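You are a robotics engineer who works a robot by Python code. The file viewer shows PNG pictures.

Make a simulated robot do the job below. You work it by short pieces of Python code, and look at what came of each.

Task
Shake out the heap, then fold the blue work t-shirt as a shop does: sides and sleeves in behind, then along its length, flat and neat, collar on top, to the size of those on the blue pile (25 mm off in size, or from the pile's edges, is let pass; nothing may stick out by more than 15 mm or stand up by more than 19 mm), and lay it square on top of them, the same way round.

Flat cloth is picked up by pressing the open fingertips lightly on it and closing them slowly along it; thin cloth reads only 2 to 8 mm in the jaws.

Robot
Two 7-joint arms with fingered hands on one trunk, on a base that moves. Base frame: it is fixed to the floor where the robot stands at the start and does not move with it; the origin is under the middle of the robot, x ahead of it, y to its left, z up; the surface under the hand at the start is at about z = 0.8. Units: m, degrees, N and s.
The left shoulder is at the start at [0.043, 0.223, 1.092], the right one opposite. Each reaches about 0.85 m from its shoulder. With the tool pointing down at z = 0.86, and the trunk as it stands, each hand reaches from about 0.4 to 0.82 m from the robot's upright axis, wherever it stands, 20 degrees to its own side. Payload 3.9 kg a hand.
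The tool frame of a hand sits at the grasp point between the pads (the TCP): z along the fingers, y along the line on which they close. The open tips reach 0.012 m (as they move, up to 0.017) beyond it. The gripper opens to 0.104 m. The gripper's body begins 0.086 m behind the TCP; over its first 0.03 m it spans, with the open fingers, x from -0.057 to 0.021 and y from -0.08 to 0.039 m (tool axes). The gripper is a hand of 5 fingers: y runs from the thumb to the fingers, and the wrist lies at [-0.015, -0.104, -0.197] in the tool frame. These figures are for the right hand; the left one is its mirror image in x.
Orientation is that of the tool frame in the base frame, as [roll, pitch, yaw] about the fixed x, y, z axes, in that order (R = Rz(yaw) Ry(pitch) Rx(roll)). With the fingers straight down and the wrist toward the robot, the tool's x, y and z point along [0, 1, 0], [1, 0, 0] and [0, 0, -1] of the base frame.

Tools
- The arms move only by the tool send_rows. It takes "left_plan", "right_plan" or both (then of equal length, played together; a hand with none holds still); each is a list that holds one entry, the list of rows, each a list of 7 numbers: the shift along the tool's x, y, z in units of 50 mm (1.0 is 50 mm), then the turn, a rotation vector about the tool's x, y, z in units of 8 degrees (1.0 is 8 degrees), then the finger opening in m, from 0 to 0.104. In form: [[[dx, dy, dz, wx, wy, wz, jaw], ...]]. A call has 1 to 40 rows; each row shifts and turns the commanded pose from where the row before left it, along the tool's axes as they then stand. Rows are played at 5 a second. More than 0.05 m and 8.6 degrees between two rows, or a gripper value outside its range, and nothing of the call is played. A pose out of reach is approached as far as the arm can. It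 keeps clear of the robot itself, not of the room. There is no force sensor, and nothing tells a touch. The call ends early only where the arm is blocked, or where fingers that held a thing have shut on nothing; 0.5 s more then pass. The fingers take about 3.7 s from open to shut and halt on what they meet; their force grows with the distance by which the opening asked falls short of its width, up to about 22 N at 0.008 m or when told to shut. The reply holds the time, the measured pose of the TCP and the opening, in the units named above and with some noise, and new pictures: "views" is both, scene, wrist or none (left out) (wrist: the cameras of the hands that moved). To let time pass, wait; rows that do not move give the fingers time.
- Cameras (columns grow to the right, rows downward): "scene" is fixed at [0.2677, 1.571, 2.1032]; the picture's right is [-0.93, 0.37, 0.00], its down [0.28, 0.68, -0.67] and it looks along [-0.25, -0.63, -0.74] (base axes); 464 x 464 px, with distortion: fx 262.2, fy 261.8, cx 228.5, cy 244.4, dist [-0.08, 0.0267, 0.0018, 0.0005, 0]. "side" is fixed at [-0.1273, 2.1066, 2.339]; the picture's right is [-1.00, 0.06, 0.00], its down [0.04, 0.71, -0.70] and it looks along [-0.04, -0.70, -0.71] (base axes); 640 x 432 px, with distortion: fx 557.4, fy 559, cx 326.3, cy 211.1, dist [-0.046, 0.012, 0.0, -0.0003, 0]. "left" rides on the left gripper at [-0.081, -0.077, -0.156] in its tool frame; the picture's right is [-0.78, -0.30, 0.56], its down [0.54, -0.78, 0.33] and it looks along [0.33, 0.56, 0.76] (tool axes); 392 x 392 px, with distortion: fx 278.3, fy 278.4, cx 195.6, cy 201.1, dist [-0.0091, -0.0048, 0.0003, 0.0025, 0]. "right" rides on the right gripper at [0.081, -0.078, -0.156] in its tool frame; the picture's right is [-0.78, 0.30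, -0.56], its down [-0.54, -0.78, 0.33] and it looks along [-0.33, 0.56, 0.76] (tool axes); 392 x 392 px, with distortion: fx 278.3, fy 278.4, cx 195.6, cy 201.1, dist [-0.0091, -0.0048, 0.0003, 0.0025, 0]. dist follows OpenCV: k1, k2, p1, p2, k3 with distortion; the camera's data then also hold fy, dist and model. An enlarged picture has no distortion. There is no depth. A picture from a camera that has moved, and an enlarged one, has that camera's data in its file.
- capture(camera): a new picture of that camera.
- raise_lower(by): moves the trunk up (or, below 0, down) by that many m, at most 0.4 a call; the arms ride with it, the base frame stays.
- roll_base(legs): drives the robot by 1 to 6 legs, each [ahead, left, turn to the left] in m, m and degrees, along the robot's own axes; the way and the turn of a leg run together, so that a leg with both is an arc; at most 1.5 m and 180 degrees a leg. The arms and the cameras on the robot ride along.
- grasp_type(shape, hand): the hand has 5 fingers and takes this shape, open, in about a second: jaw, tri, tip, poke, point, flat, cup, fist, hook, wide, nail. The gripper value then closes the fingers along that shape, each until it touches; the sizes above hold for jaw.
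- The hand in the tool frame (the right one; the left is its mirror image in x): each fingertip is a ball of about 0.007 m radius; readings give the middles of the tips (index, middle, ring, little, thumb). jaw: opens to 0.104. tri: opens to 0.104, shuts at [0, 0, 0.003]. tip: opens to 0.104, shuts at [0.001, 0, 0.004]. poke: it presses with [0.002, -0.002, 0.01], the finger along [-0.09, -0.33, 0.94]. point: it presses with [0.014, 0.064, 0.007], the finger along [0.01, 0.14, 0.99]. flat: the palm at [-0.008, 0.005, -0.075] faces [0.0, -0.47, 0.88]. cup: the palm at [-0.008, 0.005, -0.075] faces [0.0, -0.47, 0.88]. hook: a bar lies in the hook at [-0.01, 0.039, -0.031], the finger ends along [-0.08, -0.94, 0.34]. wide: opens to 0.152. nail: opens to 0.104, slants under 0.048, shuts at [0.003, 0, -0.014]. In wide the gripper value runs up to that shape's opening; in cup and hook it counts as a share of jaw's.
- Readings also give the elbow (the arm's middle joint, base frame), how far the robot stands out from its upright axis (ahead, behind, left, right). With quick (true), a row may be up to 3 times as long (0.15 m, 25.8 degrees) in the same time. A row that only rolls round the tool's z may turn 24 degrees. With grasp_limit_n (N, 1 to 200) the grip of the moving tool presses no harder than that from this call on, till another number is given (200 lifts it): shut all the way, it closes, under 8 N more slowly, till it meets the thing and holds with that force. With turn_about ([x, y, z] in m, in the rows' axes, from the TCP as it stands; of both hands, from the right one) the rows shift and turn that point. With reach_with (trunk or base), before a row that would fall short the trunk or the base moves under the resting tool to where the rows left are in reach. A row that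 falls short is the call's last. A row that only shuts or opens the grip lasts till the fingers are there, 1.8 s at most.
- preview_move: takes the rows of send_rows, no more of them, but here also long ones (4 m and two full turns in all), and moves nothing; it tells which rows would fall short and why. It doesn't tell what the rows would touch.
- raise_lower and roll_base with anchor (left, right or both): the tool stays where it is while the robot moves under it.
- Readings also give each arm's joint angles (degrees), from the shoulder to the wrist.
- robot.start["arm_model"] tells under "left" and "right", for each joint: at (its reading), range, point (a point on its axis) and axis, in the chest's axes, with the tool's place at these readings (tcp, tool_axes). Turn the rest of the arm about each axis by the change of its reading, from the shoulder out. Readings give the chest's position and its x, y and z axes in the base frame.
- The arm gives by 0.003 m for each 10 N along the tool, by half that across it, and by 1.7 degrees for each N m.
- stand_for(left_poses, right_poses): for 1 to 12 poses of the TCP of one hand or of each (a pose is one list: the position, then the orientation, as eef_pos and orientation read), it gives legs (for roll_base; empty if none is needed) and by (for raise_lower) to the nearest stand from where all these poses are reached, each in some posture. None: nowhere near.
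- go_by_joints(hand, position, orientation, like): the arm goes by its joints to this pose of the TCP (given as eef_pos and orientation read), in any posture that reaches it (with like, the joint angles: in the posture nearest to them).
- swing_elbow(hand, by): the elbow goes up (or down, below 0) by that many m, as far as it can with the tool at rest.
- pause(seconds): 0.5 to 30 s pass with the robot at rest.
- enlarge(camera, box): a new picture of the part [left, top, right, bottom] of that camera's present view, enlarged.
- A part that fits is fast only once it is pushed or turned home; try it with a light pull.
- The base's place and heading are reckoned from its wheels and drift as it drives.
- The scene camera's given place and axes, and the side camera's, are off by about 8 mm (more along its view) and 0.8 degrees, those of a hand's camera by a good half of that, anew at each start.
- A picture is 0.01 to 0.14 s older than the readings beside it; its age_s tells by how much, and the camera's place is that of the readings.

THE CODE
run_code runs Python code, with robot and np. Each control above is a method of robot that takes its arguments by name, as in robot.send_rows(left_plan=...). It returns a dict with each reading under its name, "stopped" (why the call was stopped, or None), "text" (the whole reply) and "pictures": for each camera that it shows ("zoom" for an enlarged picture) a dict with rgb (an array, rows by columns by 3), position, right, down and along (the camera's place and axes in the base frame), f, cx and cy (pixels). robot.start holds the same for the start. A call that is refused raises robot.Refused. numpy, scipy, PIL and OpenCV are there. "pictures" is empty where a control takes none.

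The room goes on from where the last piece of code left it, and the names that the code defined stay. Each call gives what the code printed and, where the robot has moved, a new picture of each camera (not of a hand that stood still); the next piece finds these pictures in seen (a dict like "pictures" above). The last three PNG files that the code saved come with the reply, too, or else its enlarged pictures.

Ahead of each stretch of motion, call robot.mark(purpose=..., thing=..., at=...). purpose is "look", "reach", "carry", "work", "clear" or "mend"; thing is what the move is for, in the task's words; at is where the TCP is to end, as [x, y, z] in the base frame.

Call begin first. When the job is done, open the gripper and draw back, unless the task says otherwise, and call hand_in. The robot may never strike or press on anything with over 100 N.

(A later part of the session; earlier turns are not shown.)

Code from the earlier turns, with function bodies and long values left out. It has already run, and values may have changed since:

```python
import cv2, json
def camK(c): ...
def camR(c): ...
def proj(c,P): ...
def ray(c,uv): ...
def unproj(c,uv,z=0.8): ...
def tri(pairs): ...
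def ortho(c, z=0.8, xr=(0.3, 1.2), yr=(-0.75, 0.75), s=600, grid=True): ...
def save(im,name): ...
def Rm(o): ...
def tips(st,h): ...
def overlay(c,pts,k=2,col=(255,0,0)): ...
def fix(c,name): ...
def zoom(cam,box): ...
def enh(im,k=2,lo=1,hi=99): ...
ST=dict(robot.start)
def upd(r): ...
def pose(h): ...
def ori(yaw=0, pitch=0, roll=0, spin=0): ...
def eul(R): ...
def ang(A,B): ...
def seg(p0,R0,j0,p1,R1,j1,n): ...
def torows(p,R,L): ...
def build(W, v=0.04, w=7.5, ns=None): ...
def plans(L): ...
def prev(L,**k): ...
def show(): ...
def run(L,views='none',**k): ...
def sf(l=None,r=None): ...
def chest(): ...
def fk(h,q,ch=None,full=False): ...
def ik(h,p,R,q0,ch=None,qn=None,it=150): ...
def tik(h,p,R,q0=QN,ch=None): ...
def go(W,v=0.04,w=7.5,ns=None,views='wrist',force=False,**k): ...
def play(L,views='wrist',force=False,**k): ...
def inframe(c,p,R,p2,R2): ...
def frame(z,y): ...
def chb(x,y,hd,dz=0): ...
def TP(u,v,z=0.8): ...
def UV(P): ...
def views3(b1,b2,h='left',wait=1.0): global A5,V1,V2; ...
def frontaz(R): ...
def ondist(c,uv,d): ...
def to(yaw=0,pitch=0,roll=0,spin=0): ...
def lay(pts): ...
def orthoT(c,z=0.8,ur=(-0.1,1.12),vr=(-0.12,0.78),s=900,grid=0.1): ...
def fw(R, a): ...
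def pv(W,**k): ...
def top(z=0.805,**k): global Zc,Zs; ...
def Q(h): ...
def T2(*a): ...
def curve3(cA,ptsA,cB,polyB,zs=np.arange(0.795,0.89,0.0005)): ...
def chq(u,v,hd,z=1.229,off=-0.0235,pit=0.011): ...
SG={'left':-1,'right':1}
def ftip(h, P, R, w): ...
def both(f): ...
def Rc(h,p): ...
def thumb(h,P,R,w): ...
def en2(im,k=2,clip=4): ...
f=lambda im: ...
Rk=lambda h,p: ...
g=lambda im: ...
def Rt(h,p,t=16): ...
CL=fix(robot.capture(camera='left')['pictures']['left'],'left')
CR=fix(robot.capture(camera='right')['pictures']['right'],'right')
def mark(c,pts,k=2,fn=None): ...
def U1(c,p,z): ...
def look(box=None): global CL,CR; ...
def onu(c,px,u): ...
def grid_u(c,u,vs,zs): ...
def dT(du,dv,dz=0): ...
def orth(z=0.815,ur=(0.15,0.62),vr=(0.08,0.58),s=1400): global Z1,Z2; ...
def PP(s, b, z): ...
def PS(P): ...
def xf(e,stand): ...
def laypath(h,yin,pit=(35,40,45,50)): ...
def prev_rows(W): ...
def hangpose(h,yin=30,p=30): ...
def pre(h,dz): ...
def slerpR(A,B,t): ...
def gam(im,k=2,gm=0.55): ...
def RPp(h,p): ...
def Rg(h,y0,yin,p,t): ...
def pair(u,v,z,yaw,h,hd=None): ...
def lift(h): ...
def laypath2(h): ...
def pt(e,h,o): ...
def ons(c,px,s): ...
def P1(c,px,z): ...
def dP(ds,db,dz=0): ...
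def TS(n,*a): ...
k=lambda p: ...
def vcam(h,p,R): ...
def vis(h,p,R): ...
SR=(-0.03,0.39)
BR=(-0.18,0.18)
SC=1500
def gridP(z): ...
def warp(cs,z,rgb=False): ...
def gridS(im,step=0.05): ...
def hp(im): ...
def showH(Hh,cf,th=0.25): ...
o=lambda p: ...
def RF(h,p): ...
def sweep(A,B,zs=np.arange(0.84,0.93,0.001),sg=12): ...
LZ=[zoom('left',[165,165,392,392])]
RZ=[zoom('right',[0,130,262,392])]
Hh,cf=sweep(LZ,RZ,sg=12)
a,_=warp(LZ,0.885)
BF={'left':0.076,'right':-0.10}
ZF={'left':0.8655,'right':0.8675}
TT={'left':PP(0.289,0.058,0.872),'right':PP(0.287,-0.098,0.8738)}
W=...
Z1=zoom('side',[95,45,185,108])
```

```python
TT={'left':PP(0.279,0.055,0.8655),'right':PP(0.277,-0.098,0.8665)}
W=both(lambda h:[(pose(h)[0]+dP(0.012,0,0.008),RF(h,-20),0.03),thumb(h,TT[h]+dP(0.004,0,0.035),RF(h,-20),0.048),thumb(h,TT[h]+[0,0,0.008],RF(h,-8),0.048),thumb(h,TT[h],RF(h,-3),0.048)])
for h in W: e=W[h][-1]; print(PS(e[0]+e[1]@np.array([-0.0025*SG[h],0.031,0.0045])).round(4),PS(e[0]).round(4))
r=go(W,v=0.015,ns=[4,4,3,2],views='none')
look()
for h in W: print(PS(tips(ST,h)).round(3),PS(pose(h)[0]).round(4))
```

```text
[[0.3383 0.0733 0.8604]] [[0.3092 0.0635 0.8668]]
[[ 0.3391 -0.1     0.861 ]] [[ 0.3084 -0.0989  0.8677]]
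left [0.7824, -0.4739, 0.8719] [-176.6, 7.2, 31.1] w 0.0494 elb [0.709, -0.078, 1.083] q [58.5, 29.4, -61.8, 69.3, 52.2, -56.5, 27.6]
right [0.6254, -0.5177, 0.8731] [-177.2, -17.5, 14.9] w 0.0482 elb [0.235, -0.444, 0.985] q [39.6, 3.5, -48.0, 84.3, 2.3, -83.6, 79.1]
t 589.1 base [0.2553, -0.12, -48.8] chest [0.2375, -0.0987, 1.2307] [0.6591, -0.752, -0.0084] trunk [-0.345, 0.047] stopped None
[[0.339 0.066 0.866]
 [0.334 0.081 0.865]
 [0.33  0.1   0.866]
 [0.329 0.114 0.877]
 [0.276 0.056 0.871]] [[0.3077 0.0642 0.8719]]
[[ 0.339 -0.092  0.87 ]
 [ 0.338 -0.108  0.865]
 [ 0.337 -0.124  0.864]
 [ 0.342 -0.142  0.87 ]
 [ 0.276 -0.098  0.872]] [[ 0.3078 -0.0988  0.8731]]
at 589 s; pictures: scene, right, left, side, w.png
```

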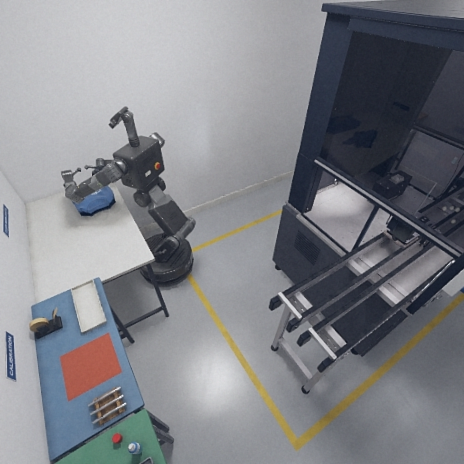

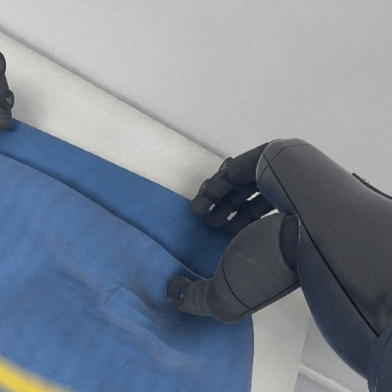

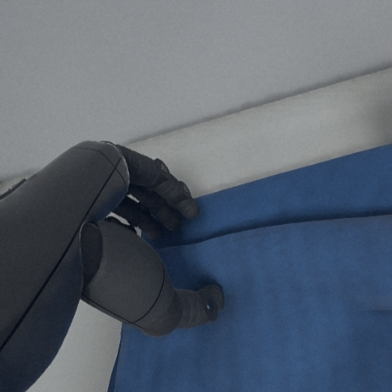

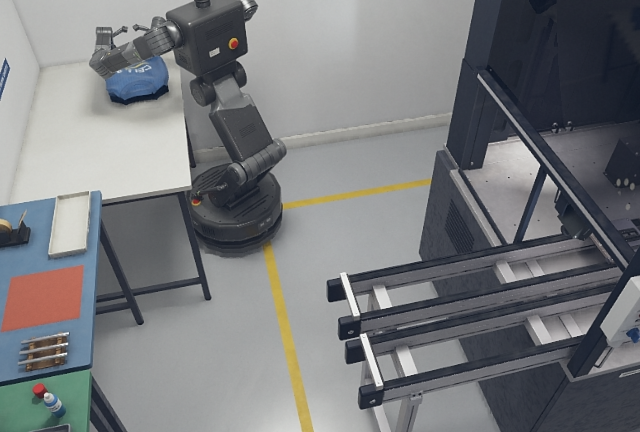

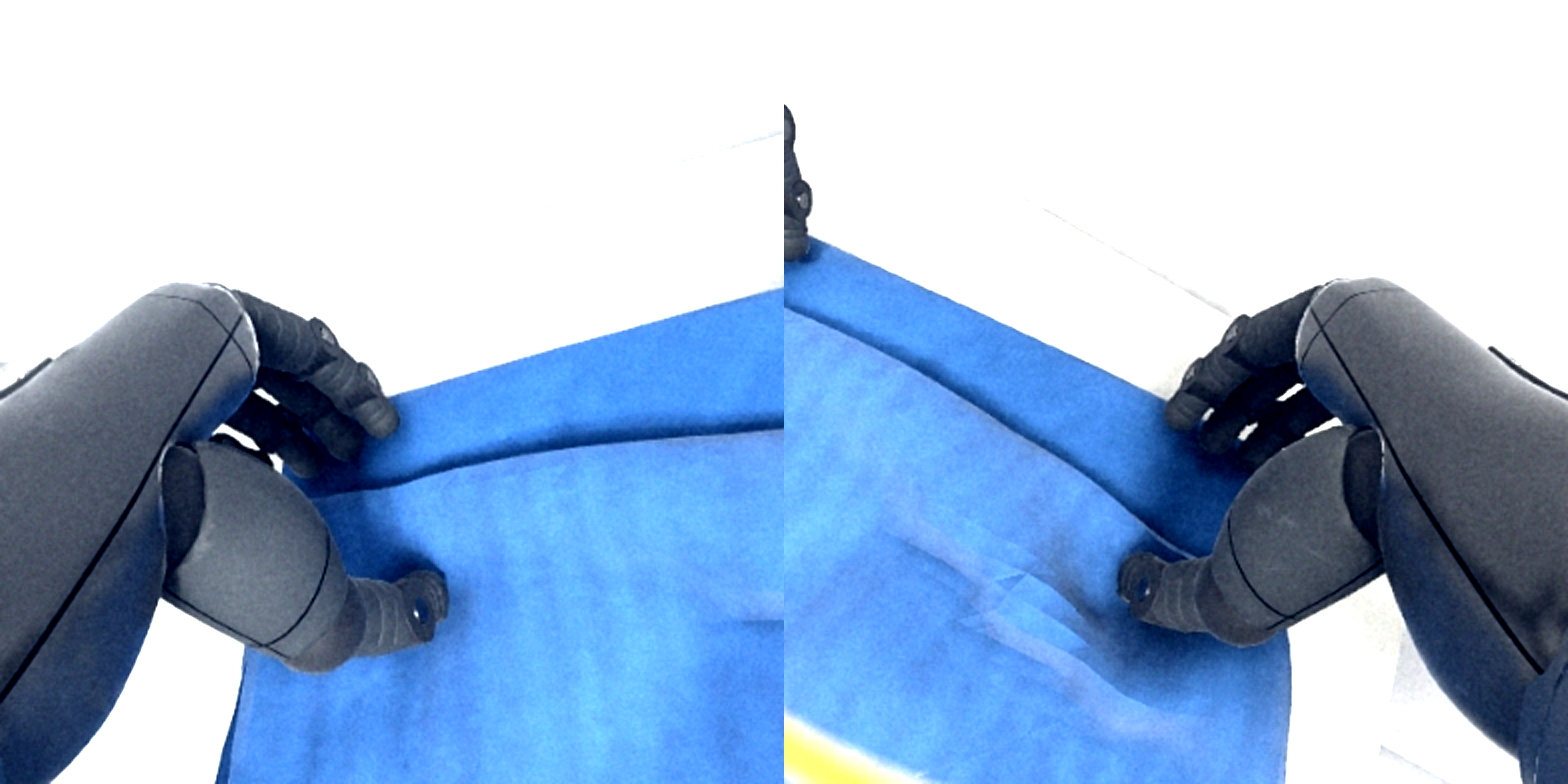

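```python
TL=PP(0.277,0.056,0.8675); TR=PP(0.260,-0.098,0.868)
W={'left':[thumb('left',TL,RF('left',-2),0.048),thumb('left',TL,RF('left',-2.5),0.034),thumb('left',TL,RF('left',-3.5),0.02),thumb('left',TL+[0,0,0.001],RF('left',-6),0.008),(None,None,0.0),None,None],
   'right':[thumb('right',PP(0.279,-0.098,0.915),RF('right',-6),0.048),thumb('right',PP(0.260,-0.098,0.912),RF('right',-4),0.048),thumb('right',TR,RF('right',-1),0.048),thumb('right',TR,RF('right',-1.5),0.034),thumb('right',TR,RF('right',-2.5),0.02),thumb('right',TR+[0,0,0.001],RF('right',-4),0.008),(None,None,0.0)]}
r=go(W,v=0.018,ns=[3,3,3,3,3,3,2],views='none')
look()
for h in W: print(PS(tips(ST,h)).round(3),PS(pose(h)[0]).round(4))
Z1=zoom('side',[95,45,185,108]); save(enh(Z1['rgb']),'s.png')
```

```text
left [0.7733, -0.4589, 0.8712] [-174.6, 7.0, 31.0] w 0.0008 elb [0.712, -0.066, 1.082] q [57.6, 31.4, -61.7, 73.4, 52.6, -59.2, 28.8]
right [0.6165, -0.4856, 0.8708] [-176.2, -16.8, 14.2] w 0.0118 elb [0.2329, -0.431, 0.975] q [37.2, 2.6, -49.7, 88.7, 0.4, -88.1, 81.1]
t 593.7 base [0.2553, -0.12, -48.8] chest [0.2383, -0.0998, 1.2306] [0.6591, -0.752, -0.0096] trunk [-0.345, 0.047] stopped None
[[0.299 0.056 0.866]
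 [0.294 0.071 0.866]
 [0.285 0.087 0.868]
 [0.282 0.102 0.878]
 [0.281 0.057 0.871]] [[0.2908 0.0594 0.8712]]
[[ 0.288 -0.092  0.868]
 [ 0.288 -0.109  0.863]
 [ 0.284 -0.125  0.862]
 [ 0.284 -0.143  0.869]
 [ 0.272 -0.096  0.873]] [[ 0.2745 -0.0987  0.8708]]
at 594 s; pictures: scene, right, left, side, w.png, s.png
```

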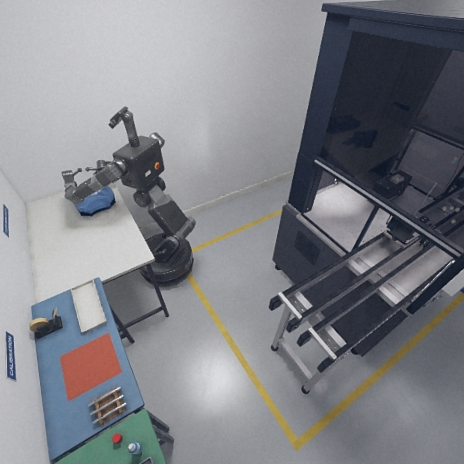

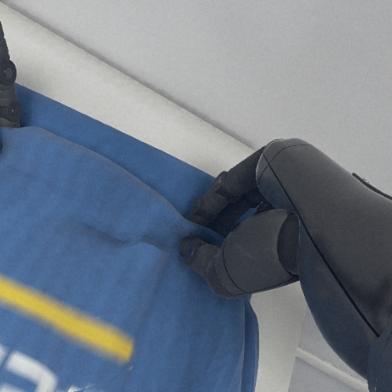

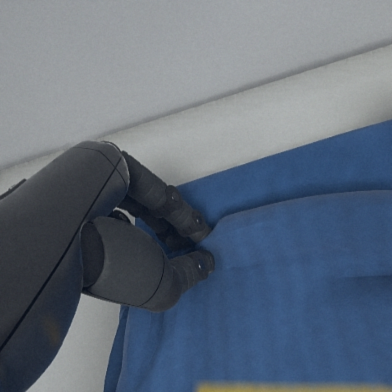

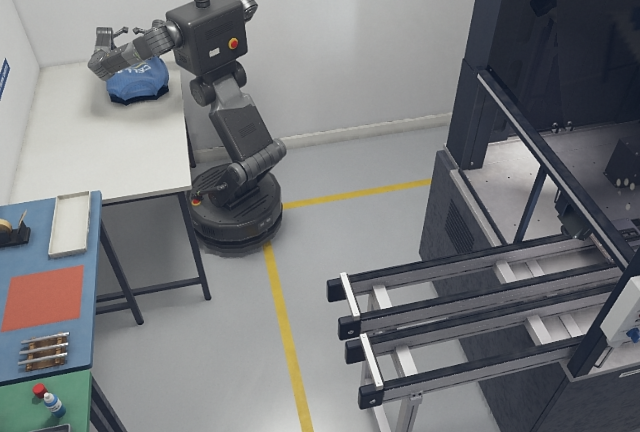

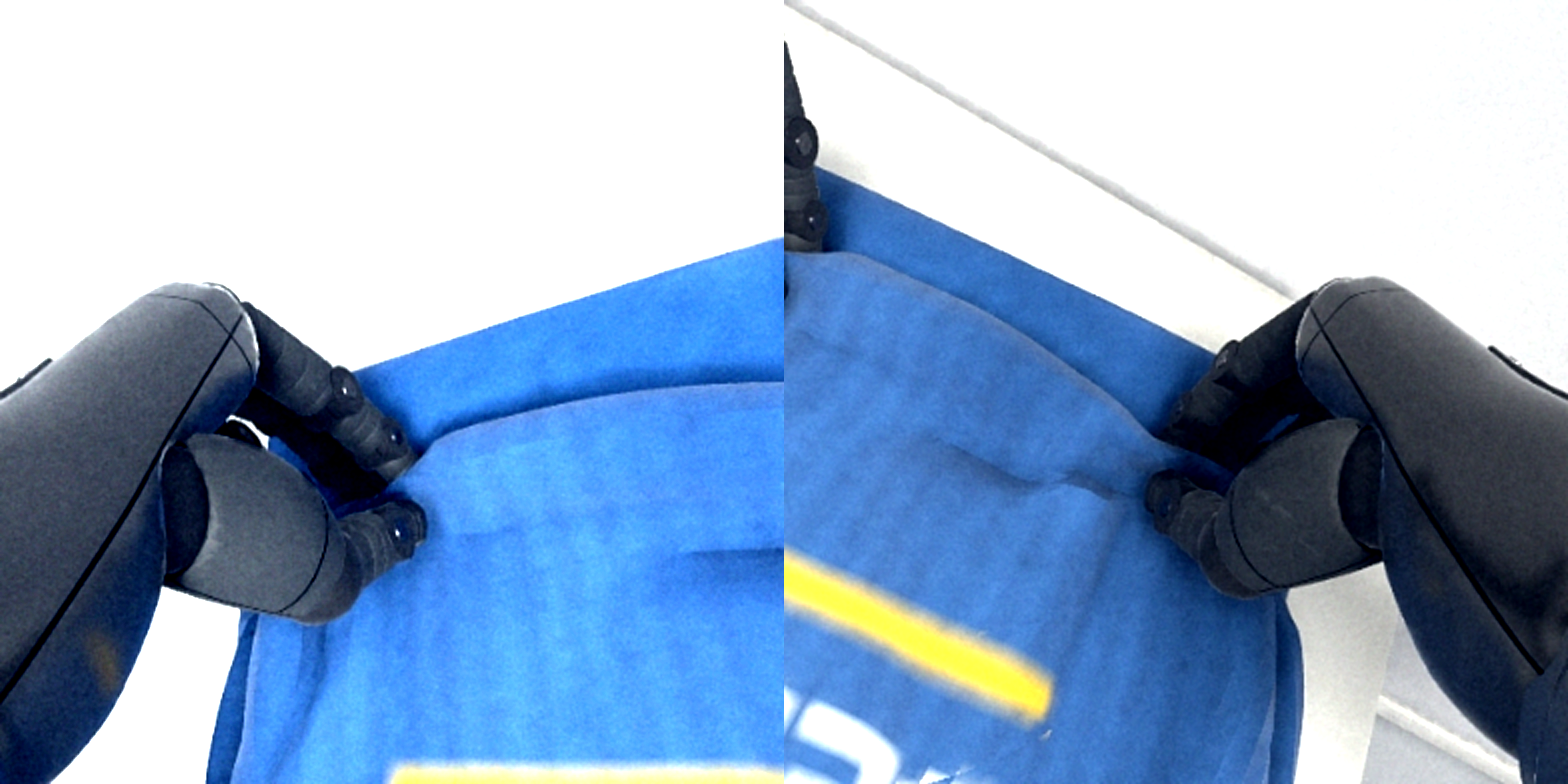

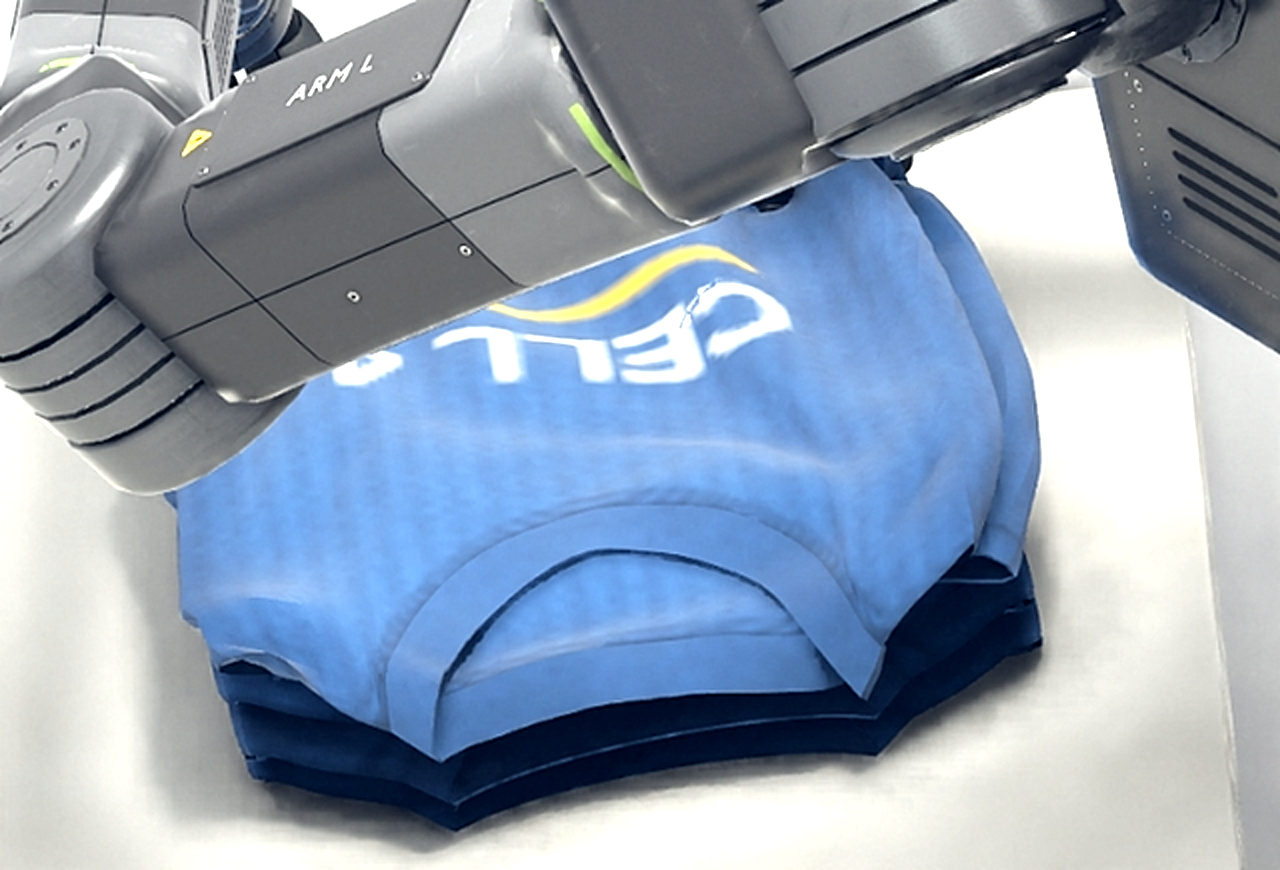

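```python
W={'left':[(pose('left')[0]+dP(0.008,0,0.010),RF('left',-8),0.0),(PP(0.316,0.062,0.881),RF('left',-14),0.0)],'right':[(pose('right')[0]+dP(0.012,0,0.010),RF('right',-8),0.0),(PP(0.310,-0.098,0.881),RF('right',-14),0.0)]}
r=go(W,v=0.008,w=4,views='none')
look()
for h in W: print(PS(tips(ST,h)).round(3),PS(pose(h)[0]).round(4))
Z1=zoom('side',[95,45,185,108]); save(enh(Z1['rgb']),'s.png')
```

```text
left [0.7819, -0.4787, 0.874] [-165.4, 6.6, 32.4] w 0.0 elb [0.698, -0.124, 1.102] q [64.2, 22.1, -62.1, 55.6, 59.0, -66.3, 20.3]
right [0.6264, -0.5161, 0.8759] [-164.4, -16.5, 11.2] w 0.0078 elb [0.252, -0.449, 0.999] q [42.9, 1.7, -42.3, 78.7, 13.7, -87.6, 74.7]
t 596.6 base [0.2553, -0.12, -48.8] chest [0.2391, -0.1, 1.2308] [0.6592, -0.7519, -0.0101] trunk [-0.345, 0.047] stopped None
[[0.318 0.055 0.869]
 [0.314 0.073 0.868]
 [0.306 0.089 0.871]
 [0.304 0.105 0.881]
 [0.304 0.057 0.875]] [[0.3122 0.0624 0.874 ]]
[[ 0.317 -0.091  0.871]
 [ 0.315 -0.107  0.866]
 [ 0.31  -0.123  0.867]
 [ 0.313 -0.141  0.873]
 [ 0.3   -0.094  0.877]] [[ 0.3066 -0.0974  0.8759]]
at 598 s; pictures: scene, right, left, side, w.png, s.png
```

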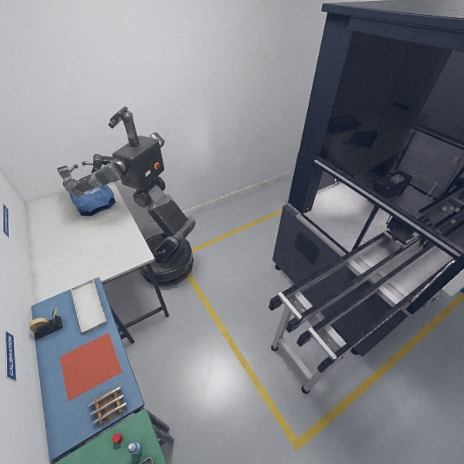

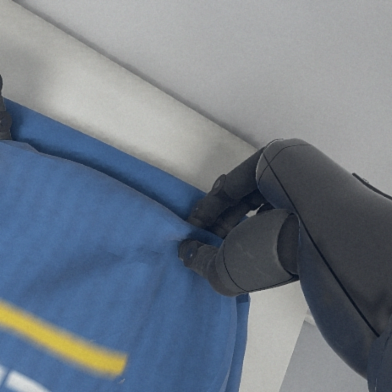

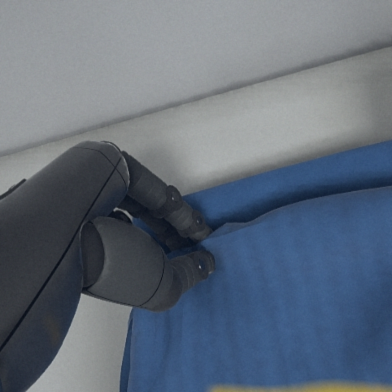

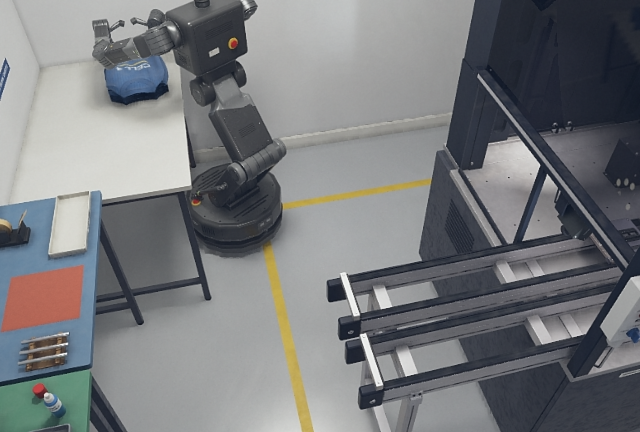

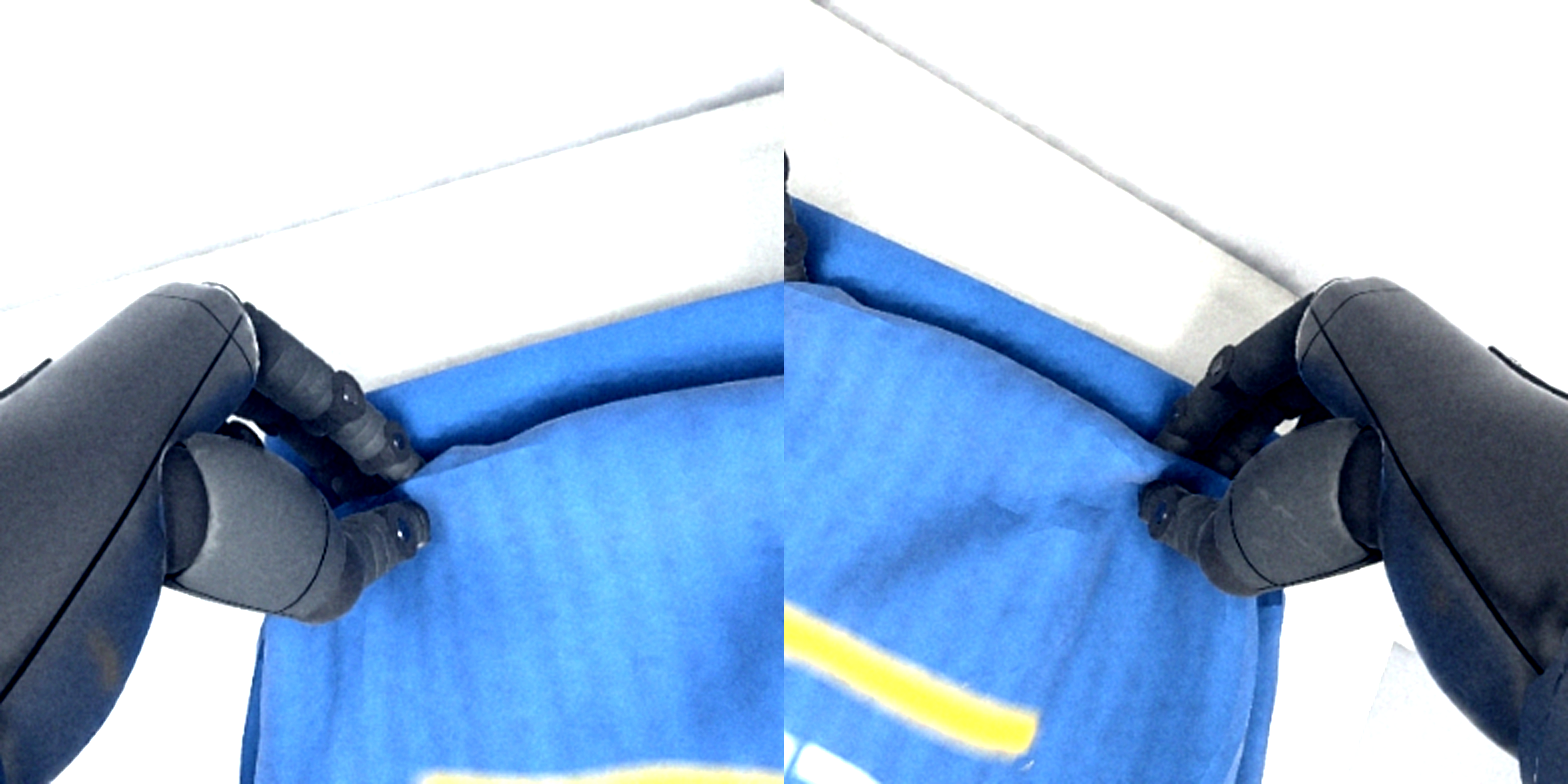

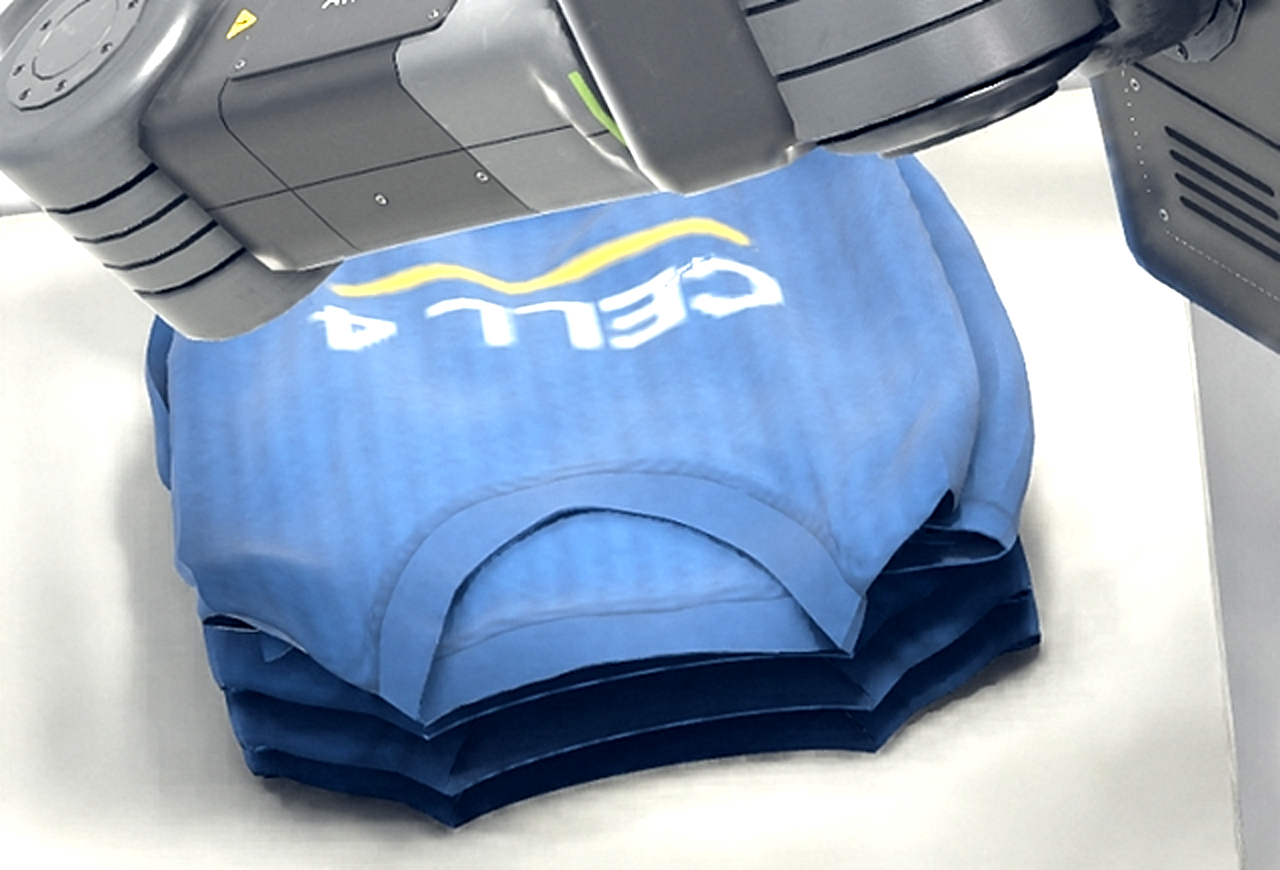

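```python
W={'left':[(PP(0.343,0.065,0.878),RF('left',-16),0.0)],'right':[(PP(0.340,-0.095,0.879),RF('right',-16),0.0)]}
r=go(W,v=0.008,w=4,views='none')
look()
for h in W: print(PS(pose(h)[0]).round(4))
Z1=zoom('side',[95,45,185,108]); save(enh(Z1['rgb']),'s.png'); Z2=zoom('scene',[60,170,125,235]); save(enh(Z2['rgb']),'h.png')
```

```text
left [0.7922, -0.5079, 0.8764] [-164.1, 6.9, 32.6] w 0.0 elb [0.677, -0.17, 1.119] q [68.4, 13.9, -61.0, 39.1, 61.0, -65.0, 12.5]
right [0.6372, -0.5474, 0.8786] [-163.7, -16.3, 10.4] w 0.0025 elb [0.264, -0.458, 1.015] q [46.6, 1.0, -40.3, 71.3, 15.5, -84.7, 71.6]
t 602.6 base [0.2553, -0.1201, -48.8] chest [0.2396, -0.101, 1.2308] [0.6591, -0.752, -0.011] trunk [-0.345, 0.047] stopped None
[[0.3431 0.0645 0.8764]]
[[ 0.3396 -0.0954  0.8786]]
at 604 s; pictures: scene, right, left, side, w.png, s.png, h.png
```

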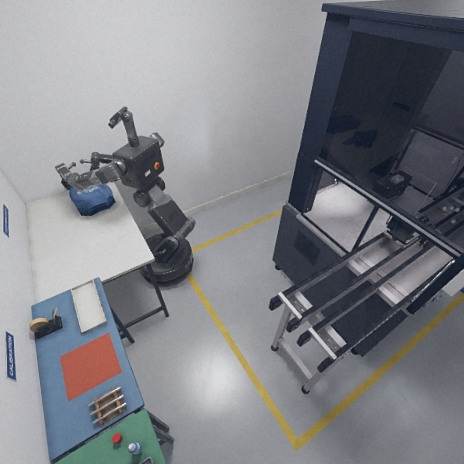

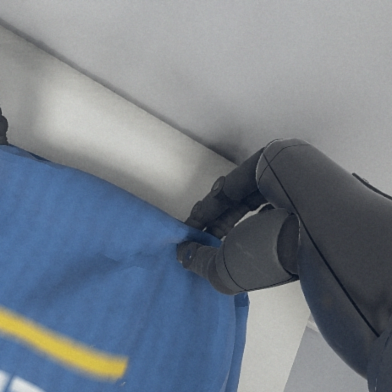

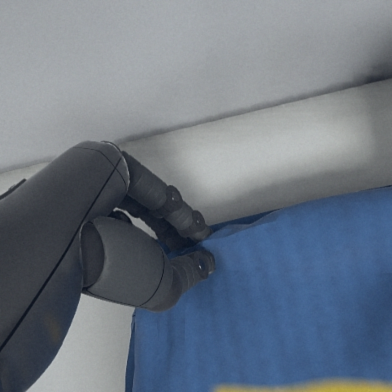

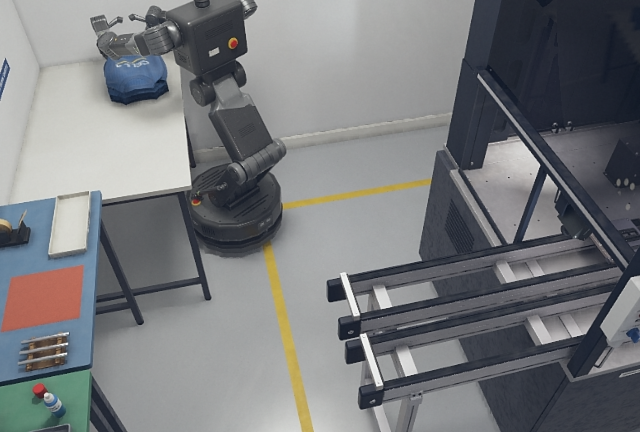

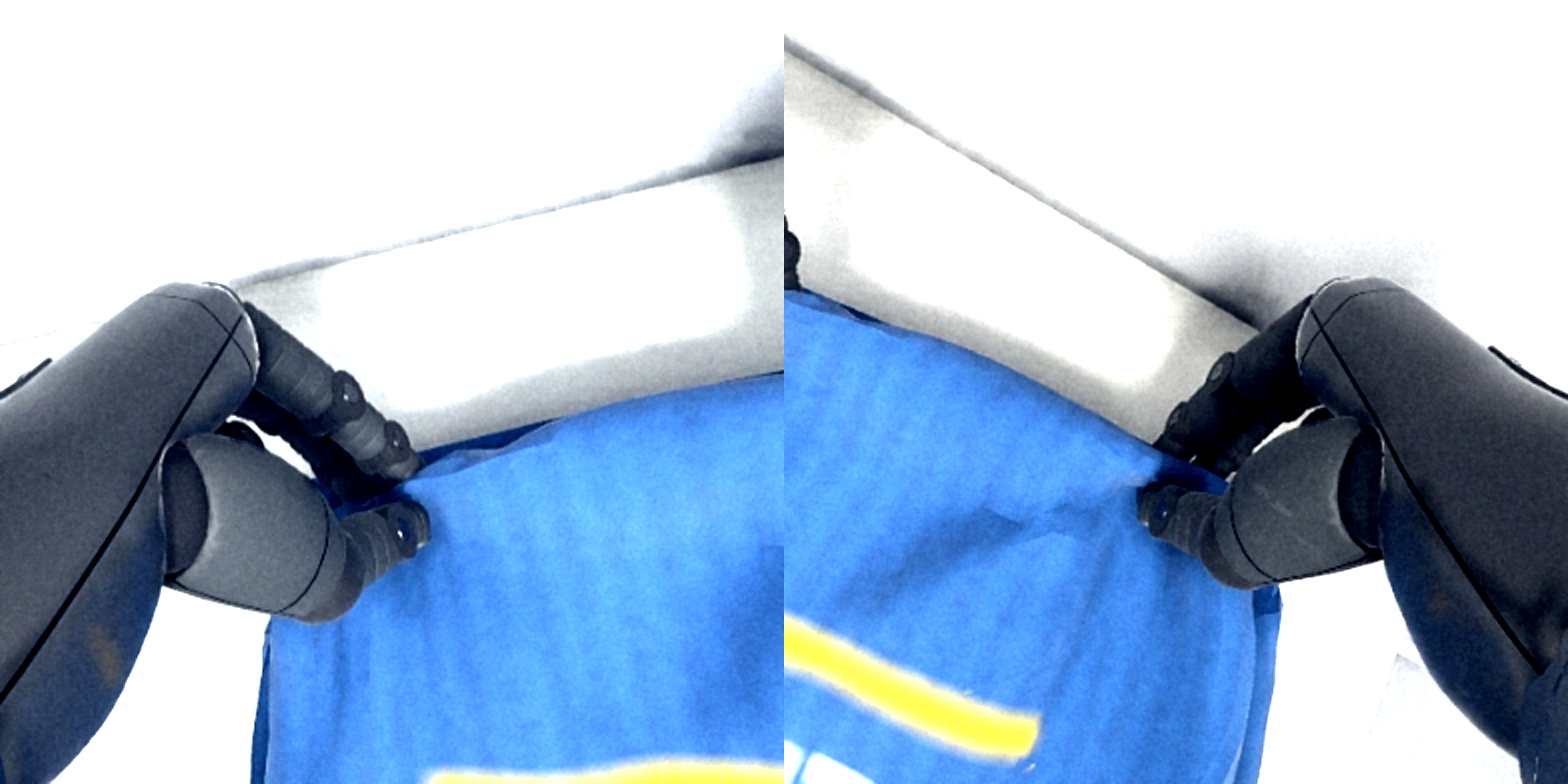

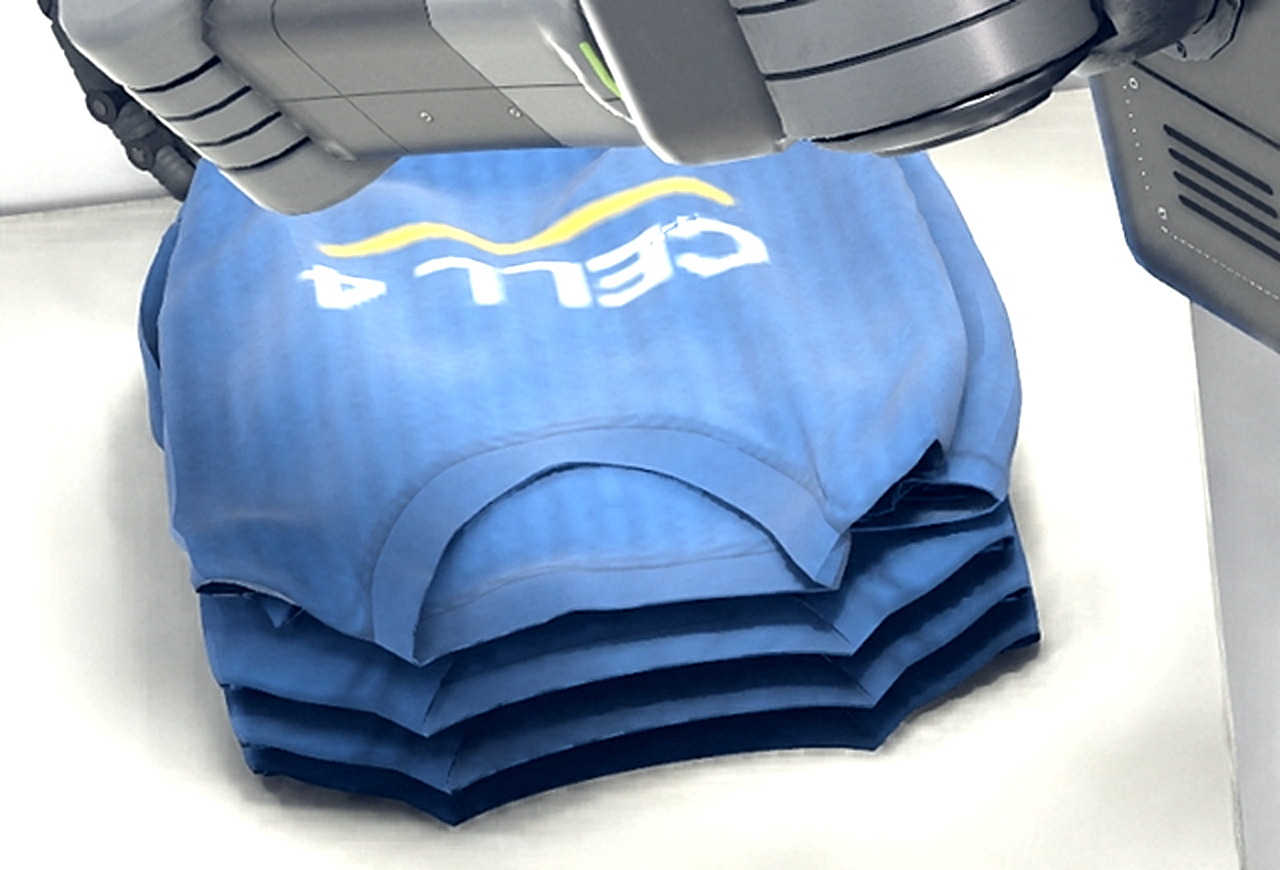

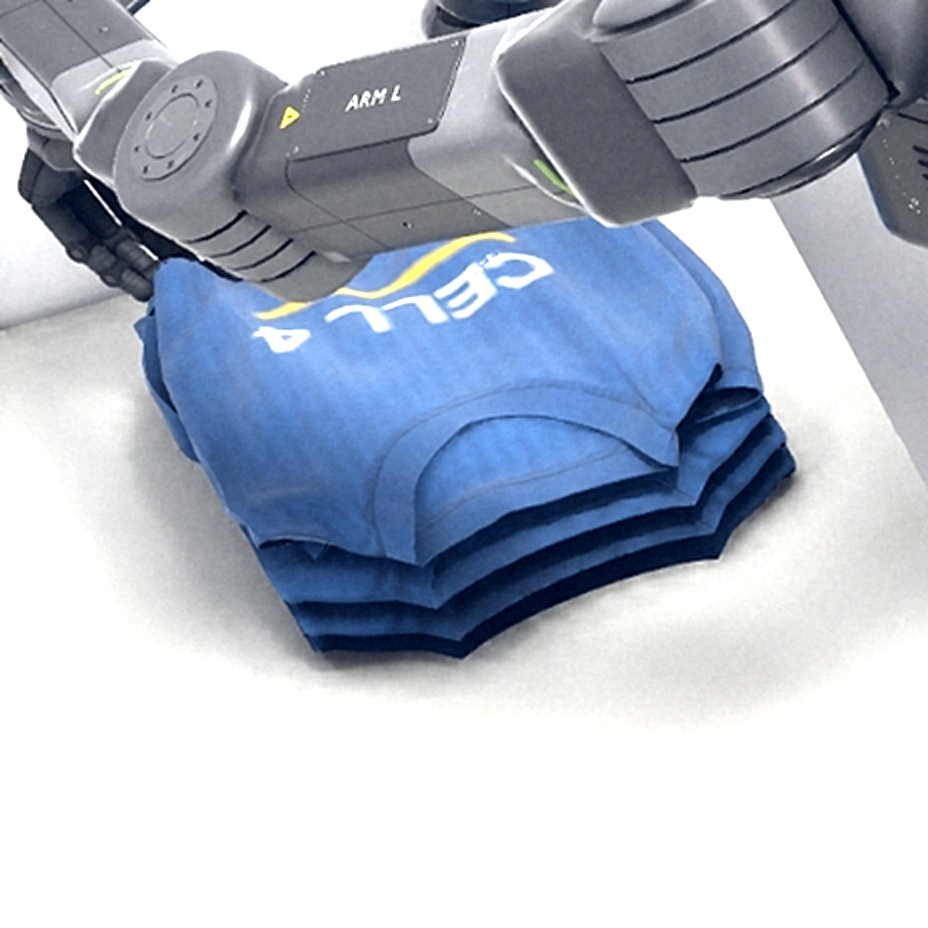

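```python
import inspect
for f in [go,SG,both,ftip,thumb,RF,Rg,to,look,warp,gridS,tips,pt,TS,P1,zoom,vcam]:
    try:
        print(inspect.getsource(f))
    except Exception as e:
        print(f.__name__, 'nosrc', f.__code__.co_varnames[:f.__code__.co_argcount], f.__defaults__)
look()
```

```text
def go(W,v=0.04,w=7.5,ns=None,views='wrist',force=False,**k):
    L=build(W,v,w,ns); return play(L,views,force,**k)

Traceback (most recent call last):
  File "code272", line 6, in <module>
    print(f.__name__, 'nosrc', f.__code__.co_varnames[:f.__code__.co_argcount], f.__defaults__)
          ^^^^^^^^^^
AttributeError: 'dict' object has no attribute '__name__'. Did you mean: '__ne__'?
at 604 s; pictures: none, as the robot has not moved
```

```python
import inspect
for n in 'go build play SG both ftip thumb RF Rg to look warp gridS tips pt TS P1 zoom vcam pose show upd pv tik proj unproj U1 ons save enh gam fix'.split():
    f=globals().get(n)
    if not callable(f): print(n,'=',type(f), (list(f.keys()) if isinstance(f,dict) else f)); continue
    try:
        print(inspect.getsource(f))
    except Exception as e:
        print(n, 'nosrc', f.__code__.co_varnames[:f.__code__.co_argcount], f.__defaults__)
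look()
```

```text
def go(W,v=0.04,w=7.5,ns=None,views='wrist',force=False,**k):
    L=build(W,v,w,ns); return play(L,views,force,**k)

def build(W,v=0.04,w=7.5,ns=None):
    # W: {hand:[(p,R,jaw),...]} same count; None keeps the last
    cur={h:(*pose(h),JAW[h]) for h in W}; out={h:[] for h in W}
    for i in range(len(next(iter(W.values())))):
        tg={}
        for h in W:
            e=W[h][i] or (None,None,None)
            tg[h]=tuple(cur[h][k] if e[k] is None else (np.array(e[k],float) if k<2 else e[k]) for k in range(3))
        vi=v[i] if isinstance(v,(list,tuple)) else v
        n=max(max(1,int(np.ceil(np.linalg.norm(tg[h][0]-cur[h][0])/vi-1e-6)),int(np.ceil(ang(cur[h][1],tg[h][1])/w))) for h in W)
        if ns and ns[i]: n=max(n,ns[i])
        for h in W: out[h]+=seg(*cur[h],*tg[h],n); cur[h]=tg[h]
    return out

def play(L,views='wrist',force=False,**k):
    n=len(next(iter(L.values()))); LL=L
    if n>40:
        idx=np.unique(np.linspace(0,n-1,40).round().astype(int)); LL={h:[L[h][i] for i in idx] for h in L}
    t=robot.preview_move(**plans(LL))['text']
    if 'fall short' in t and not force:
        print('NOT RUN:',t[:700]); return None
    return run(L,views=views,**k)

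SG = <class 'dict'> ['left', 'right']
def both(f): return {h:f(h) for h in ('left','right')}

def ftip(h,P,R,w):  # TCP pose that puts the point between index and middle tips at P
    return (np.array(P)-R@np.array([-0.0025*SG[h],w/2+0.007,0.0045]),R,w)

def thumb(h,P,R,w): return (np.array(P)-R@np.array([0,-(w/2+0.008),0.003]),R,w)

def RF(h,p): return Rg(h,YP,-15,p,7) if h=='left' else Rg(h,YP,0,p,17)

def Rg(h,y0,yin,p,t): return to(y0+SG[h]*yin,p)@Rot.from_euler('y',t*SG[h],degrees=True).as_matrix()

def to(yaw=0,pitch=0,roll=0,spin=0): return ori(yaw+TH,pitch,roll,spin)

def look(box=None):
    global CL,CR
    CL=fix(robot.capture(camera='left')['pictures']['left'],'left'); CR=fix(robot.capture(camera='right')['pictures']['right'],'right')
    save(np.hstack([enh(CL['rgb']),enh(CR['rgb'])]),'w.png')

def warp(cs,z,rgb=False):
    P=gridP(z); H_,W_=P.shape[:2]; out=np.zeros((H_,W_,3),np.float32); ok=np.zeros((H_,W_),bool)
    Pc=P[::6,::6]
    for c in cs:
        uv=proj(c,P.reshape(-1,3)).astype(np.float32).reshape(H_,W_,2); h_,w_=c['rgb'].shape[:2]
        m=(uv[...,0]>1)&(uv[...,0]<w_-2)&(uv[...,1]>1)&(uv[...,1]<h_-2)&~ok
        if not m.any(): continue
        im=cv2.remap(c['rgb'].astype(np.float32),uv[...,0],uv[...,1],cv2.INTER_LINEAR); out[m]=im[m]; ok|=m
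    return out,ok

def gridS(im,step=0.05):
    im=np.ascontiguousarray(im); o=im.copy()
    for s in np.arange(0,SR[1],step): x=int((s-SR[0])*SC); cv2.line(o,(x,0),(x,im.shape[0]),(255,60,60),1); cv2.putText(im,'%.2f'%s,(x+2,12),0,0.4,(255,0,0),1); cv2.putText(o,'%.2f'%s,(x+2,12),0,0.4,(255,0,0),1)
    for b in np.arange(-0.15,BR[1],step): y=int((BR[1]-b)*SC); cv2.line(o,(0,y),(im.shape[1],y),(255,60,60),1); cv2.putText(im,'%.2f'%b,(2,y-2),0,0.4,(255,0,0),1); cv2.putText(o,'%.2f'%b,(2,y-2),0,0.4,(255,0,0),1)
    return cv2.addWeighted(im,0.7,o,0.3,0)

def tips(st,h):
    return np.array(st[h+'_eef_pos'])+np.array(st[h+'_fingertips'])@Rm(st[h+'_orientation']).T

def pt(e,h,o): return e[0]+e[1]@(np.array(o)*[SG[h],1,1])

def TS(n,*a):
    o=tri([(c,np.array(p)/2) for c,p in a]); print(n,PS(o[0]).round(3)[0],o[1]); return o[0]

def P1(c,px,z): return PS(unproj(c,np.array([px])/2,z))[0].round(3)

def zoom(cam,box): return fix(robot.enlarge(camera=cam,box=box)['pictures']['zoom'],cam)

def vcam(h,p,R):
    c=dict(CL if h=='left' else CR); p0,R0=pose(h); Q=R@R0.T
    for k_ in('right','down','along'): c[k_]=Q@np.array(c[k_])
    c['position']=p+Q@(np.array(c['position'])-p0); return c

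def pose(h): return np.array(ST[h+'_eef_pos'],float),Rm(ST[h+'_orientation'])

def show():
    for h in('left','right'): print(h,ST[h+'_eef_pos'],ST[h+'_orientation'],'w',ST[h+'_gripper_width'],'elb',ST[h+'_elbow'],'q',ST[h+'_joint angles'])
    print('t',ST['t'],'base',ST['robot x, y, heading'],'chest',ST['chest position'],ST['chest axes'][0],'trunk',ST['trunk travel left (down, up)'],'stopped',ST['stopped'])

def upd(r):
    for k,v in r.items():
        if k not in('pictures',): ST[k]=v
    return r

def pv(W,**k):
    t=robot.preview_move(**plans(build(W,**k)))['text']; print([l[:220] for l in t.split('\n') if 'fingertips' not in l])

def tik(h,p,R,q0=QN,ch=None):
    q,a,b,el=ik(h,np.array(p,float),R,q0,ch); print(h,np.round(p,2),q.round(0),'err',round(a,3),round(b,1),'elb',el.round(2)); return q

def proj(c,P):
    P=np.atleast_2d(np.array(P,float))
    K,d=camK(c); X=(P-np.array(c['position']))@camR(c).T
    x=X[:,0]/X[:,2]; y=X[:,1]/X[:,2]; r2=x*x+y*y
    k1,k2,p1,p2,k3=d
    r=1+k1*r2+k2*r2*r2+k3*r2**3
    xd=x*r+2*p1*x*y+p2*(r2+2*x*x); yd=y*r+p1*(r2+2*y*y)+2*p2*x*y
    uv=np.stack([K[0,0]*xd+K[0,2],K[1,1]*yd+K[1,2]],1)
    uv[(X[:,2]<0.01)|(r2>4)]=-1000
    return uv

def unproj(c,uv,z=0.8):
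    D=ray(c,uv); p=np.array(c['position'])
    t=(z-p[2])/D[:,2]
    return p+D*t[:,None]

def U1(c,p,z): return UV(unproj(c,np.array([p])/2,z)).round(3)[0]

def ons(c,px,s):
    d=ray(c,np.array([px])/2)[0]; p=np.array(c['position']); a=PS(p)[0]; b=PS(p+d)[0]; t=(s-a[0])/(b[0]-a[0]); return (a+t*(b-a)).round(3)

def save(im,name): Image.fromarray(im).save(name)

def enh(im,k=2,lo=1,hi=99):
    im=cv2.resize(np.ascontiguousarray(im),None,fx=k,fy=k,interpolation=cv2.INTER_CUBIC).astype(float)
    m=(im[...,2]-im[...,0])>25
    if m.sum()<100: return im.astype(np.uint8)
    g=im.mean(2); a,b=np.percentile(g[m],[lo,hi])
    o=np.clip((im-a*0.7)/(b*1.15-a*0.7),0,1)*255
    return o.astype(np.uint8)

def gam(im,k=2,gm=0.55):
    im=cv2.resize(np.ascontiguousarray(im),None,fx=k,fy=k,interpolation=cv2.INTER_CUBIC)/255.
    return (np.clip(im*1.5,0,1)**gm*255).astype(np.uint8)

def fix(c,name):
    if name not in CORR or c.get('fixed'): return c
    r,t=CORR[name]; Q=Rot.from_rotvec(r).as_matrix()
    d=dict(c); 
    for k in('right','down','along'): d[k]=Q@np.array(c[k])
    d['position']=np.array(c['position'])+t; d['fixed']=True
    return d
at 604 s; pictures: w.png
```

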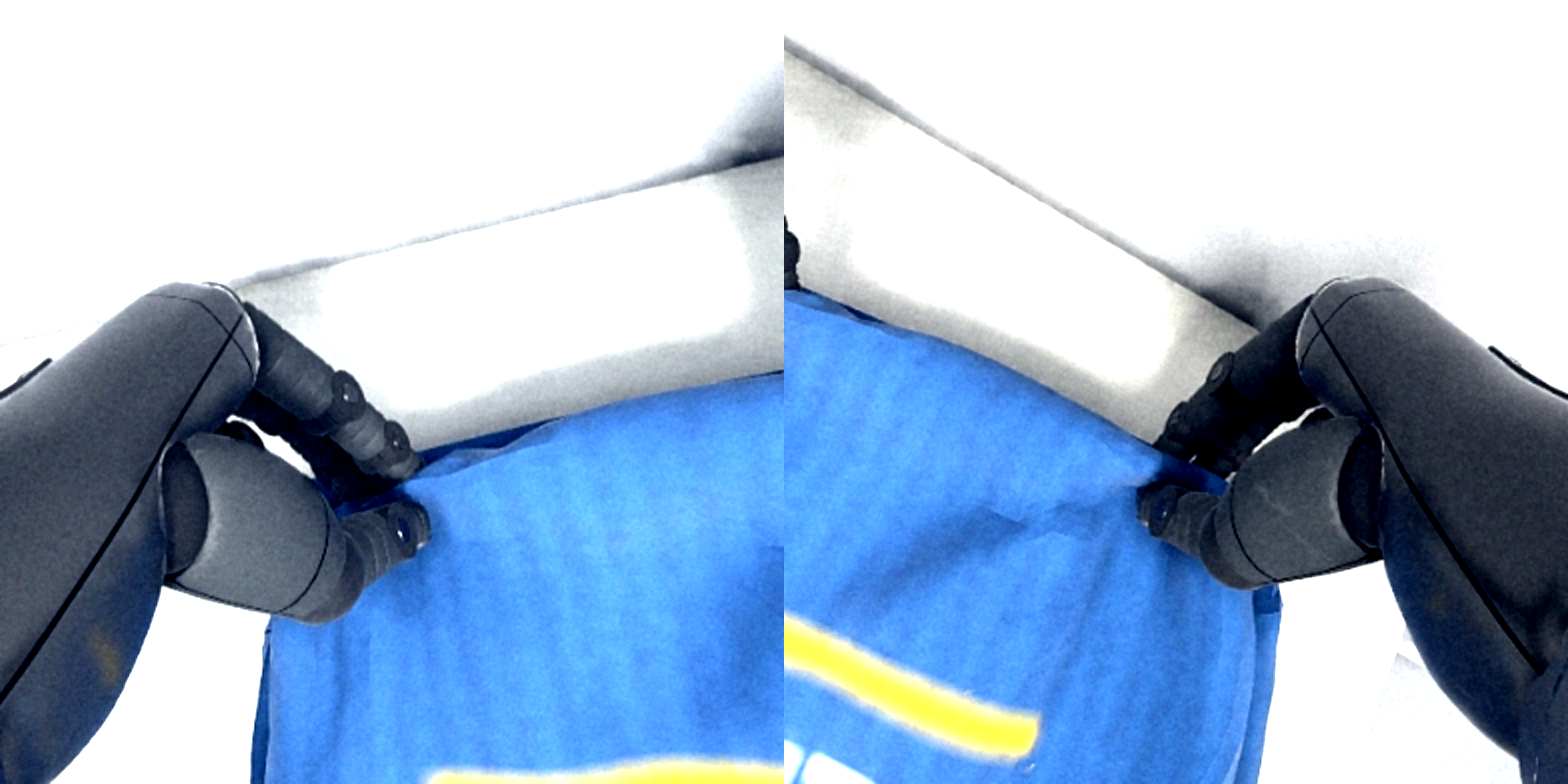

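```python
ZS=zoom('side',[95,45,185,108]); ZC=zoom('scene',[60,170,125,235])
print(ZS['rgb'].shape,ZC['rgb'].shape)
save(gam(ZS['rgb'],2,0.8),'a.png'); save(gam(ZC['rgb'],2,0.8),'b.png')
show()
for h in('left','right'): print(h,PS(tips(ST,h)).round(3))
print(SR,BR,SC)
```

```text
(435, 640, 3) (464, 464, 3)
left [0.7922, -0.5079, 0.8764] [-164.1, 6.9, 32.6] w 0.0 elb [0.677, -0.17, 1.119] q [68.4, 13.9, -61.0, 39.1, 61.0, -65.0, 12.5]
right [0.6372, -0.5474, 0.8786] [-163.7, -16.3, 10.4] w 0.0025 elb [0.264, -0.458, 1.015] q [46.6, 1.0, -40.3, 71.3, 15.5, -84.7, 71.6]
t 602.6 base [0.2553, -0.1201, -48.8] chest [0.2396, -0.101, 1.2308] [0.6591, -0.752, -0.011] trunk [-0.345, 0.047] stopped None
left [[0.35  0.057 0.871]
 [0.344 0.075 0.87 ]
 [0.336 0.09  0.873]
 [0.335 0.107 0.883]
 [0.335 0.059 0.878]]
right [[ 0.35  -0.088  0.872]
 [ 0.347 -0.104  0.868]
 [ 0.341 -0.122  0.868]
 [ 0.343 -0.14   0.877]
 [ 0.332 -0.092  0.88 ]]
(-0.03, 0.39) (-0.18, 0.18) 1500
at 604 s; pictures: a.png, b.png
```

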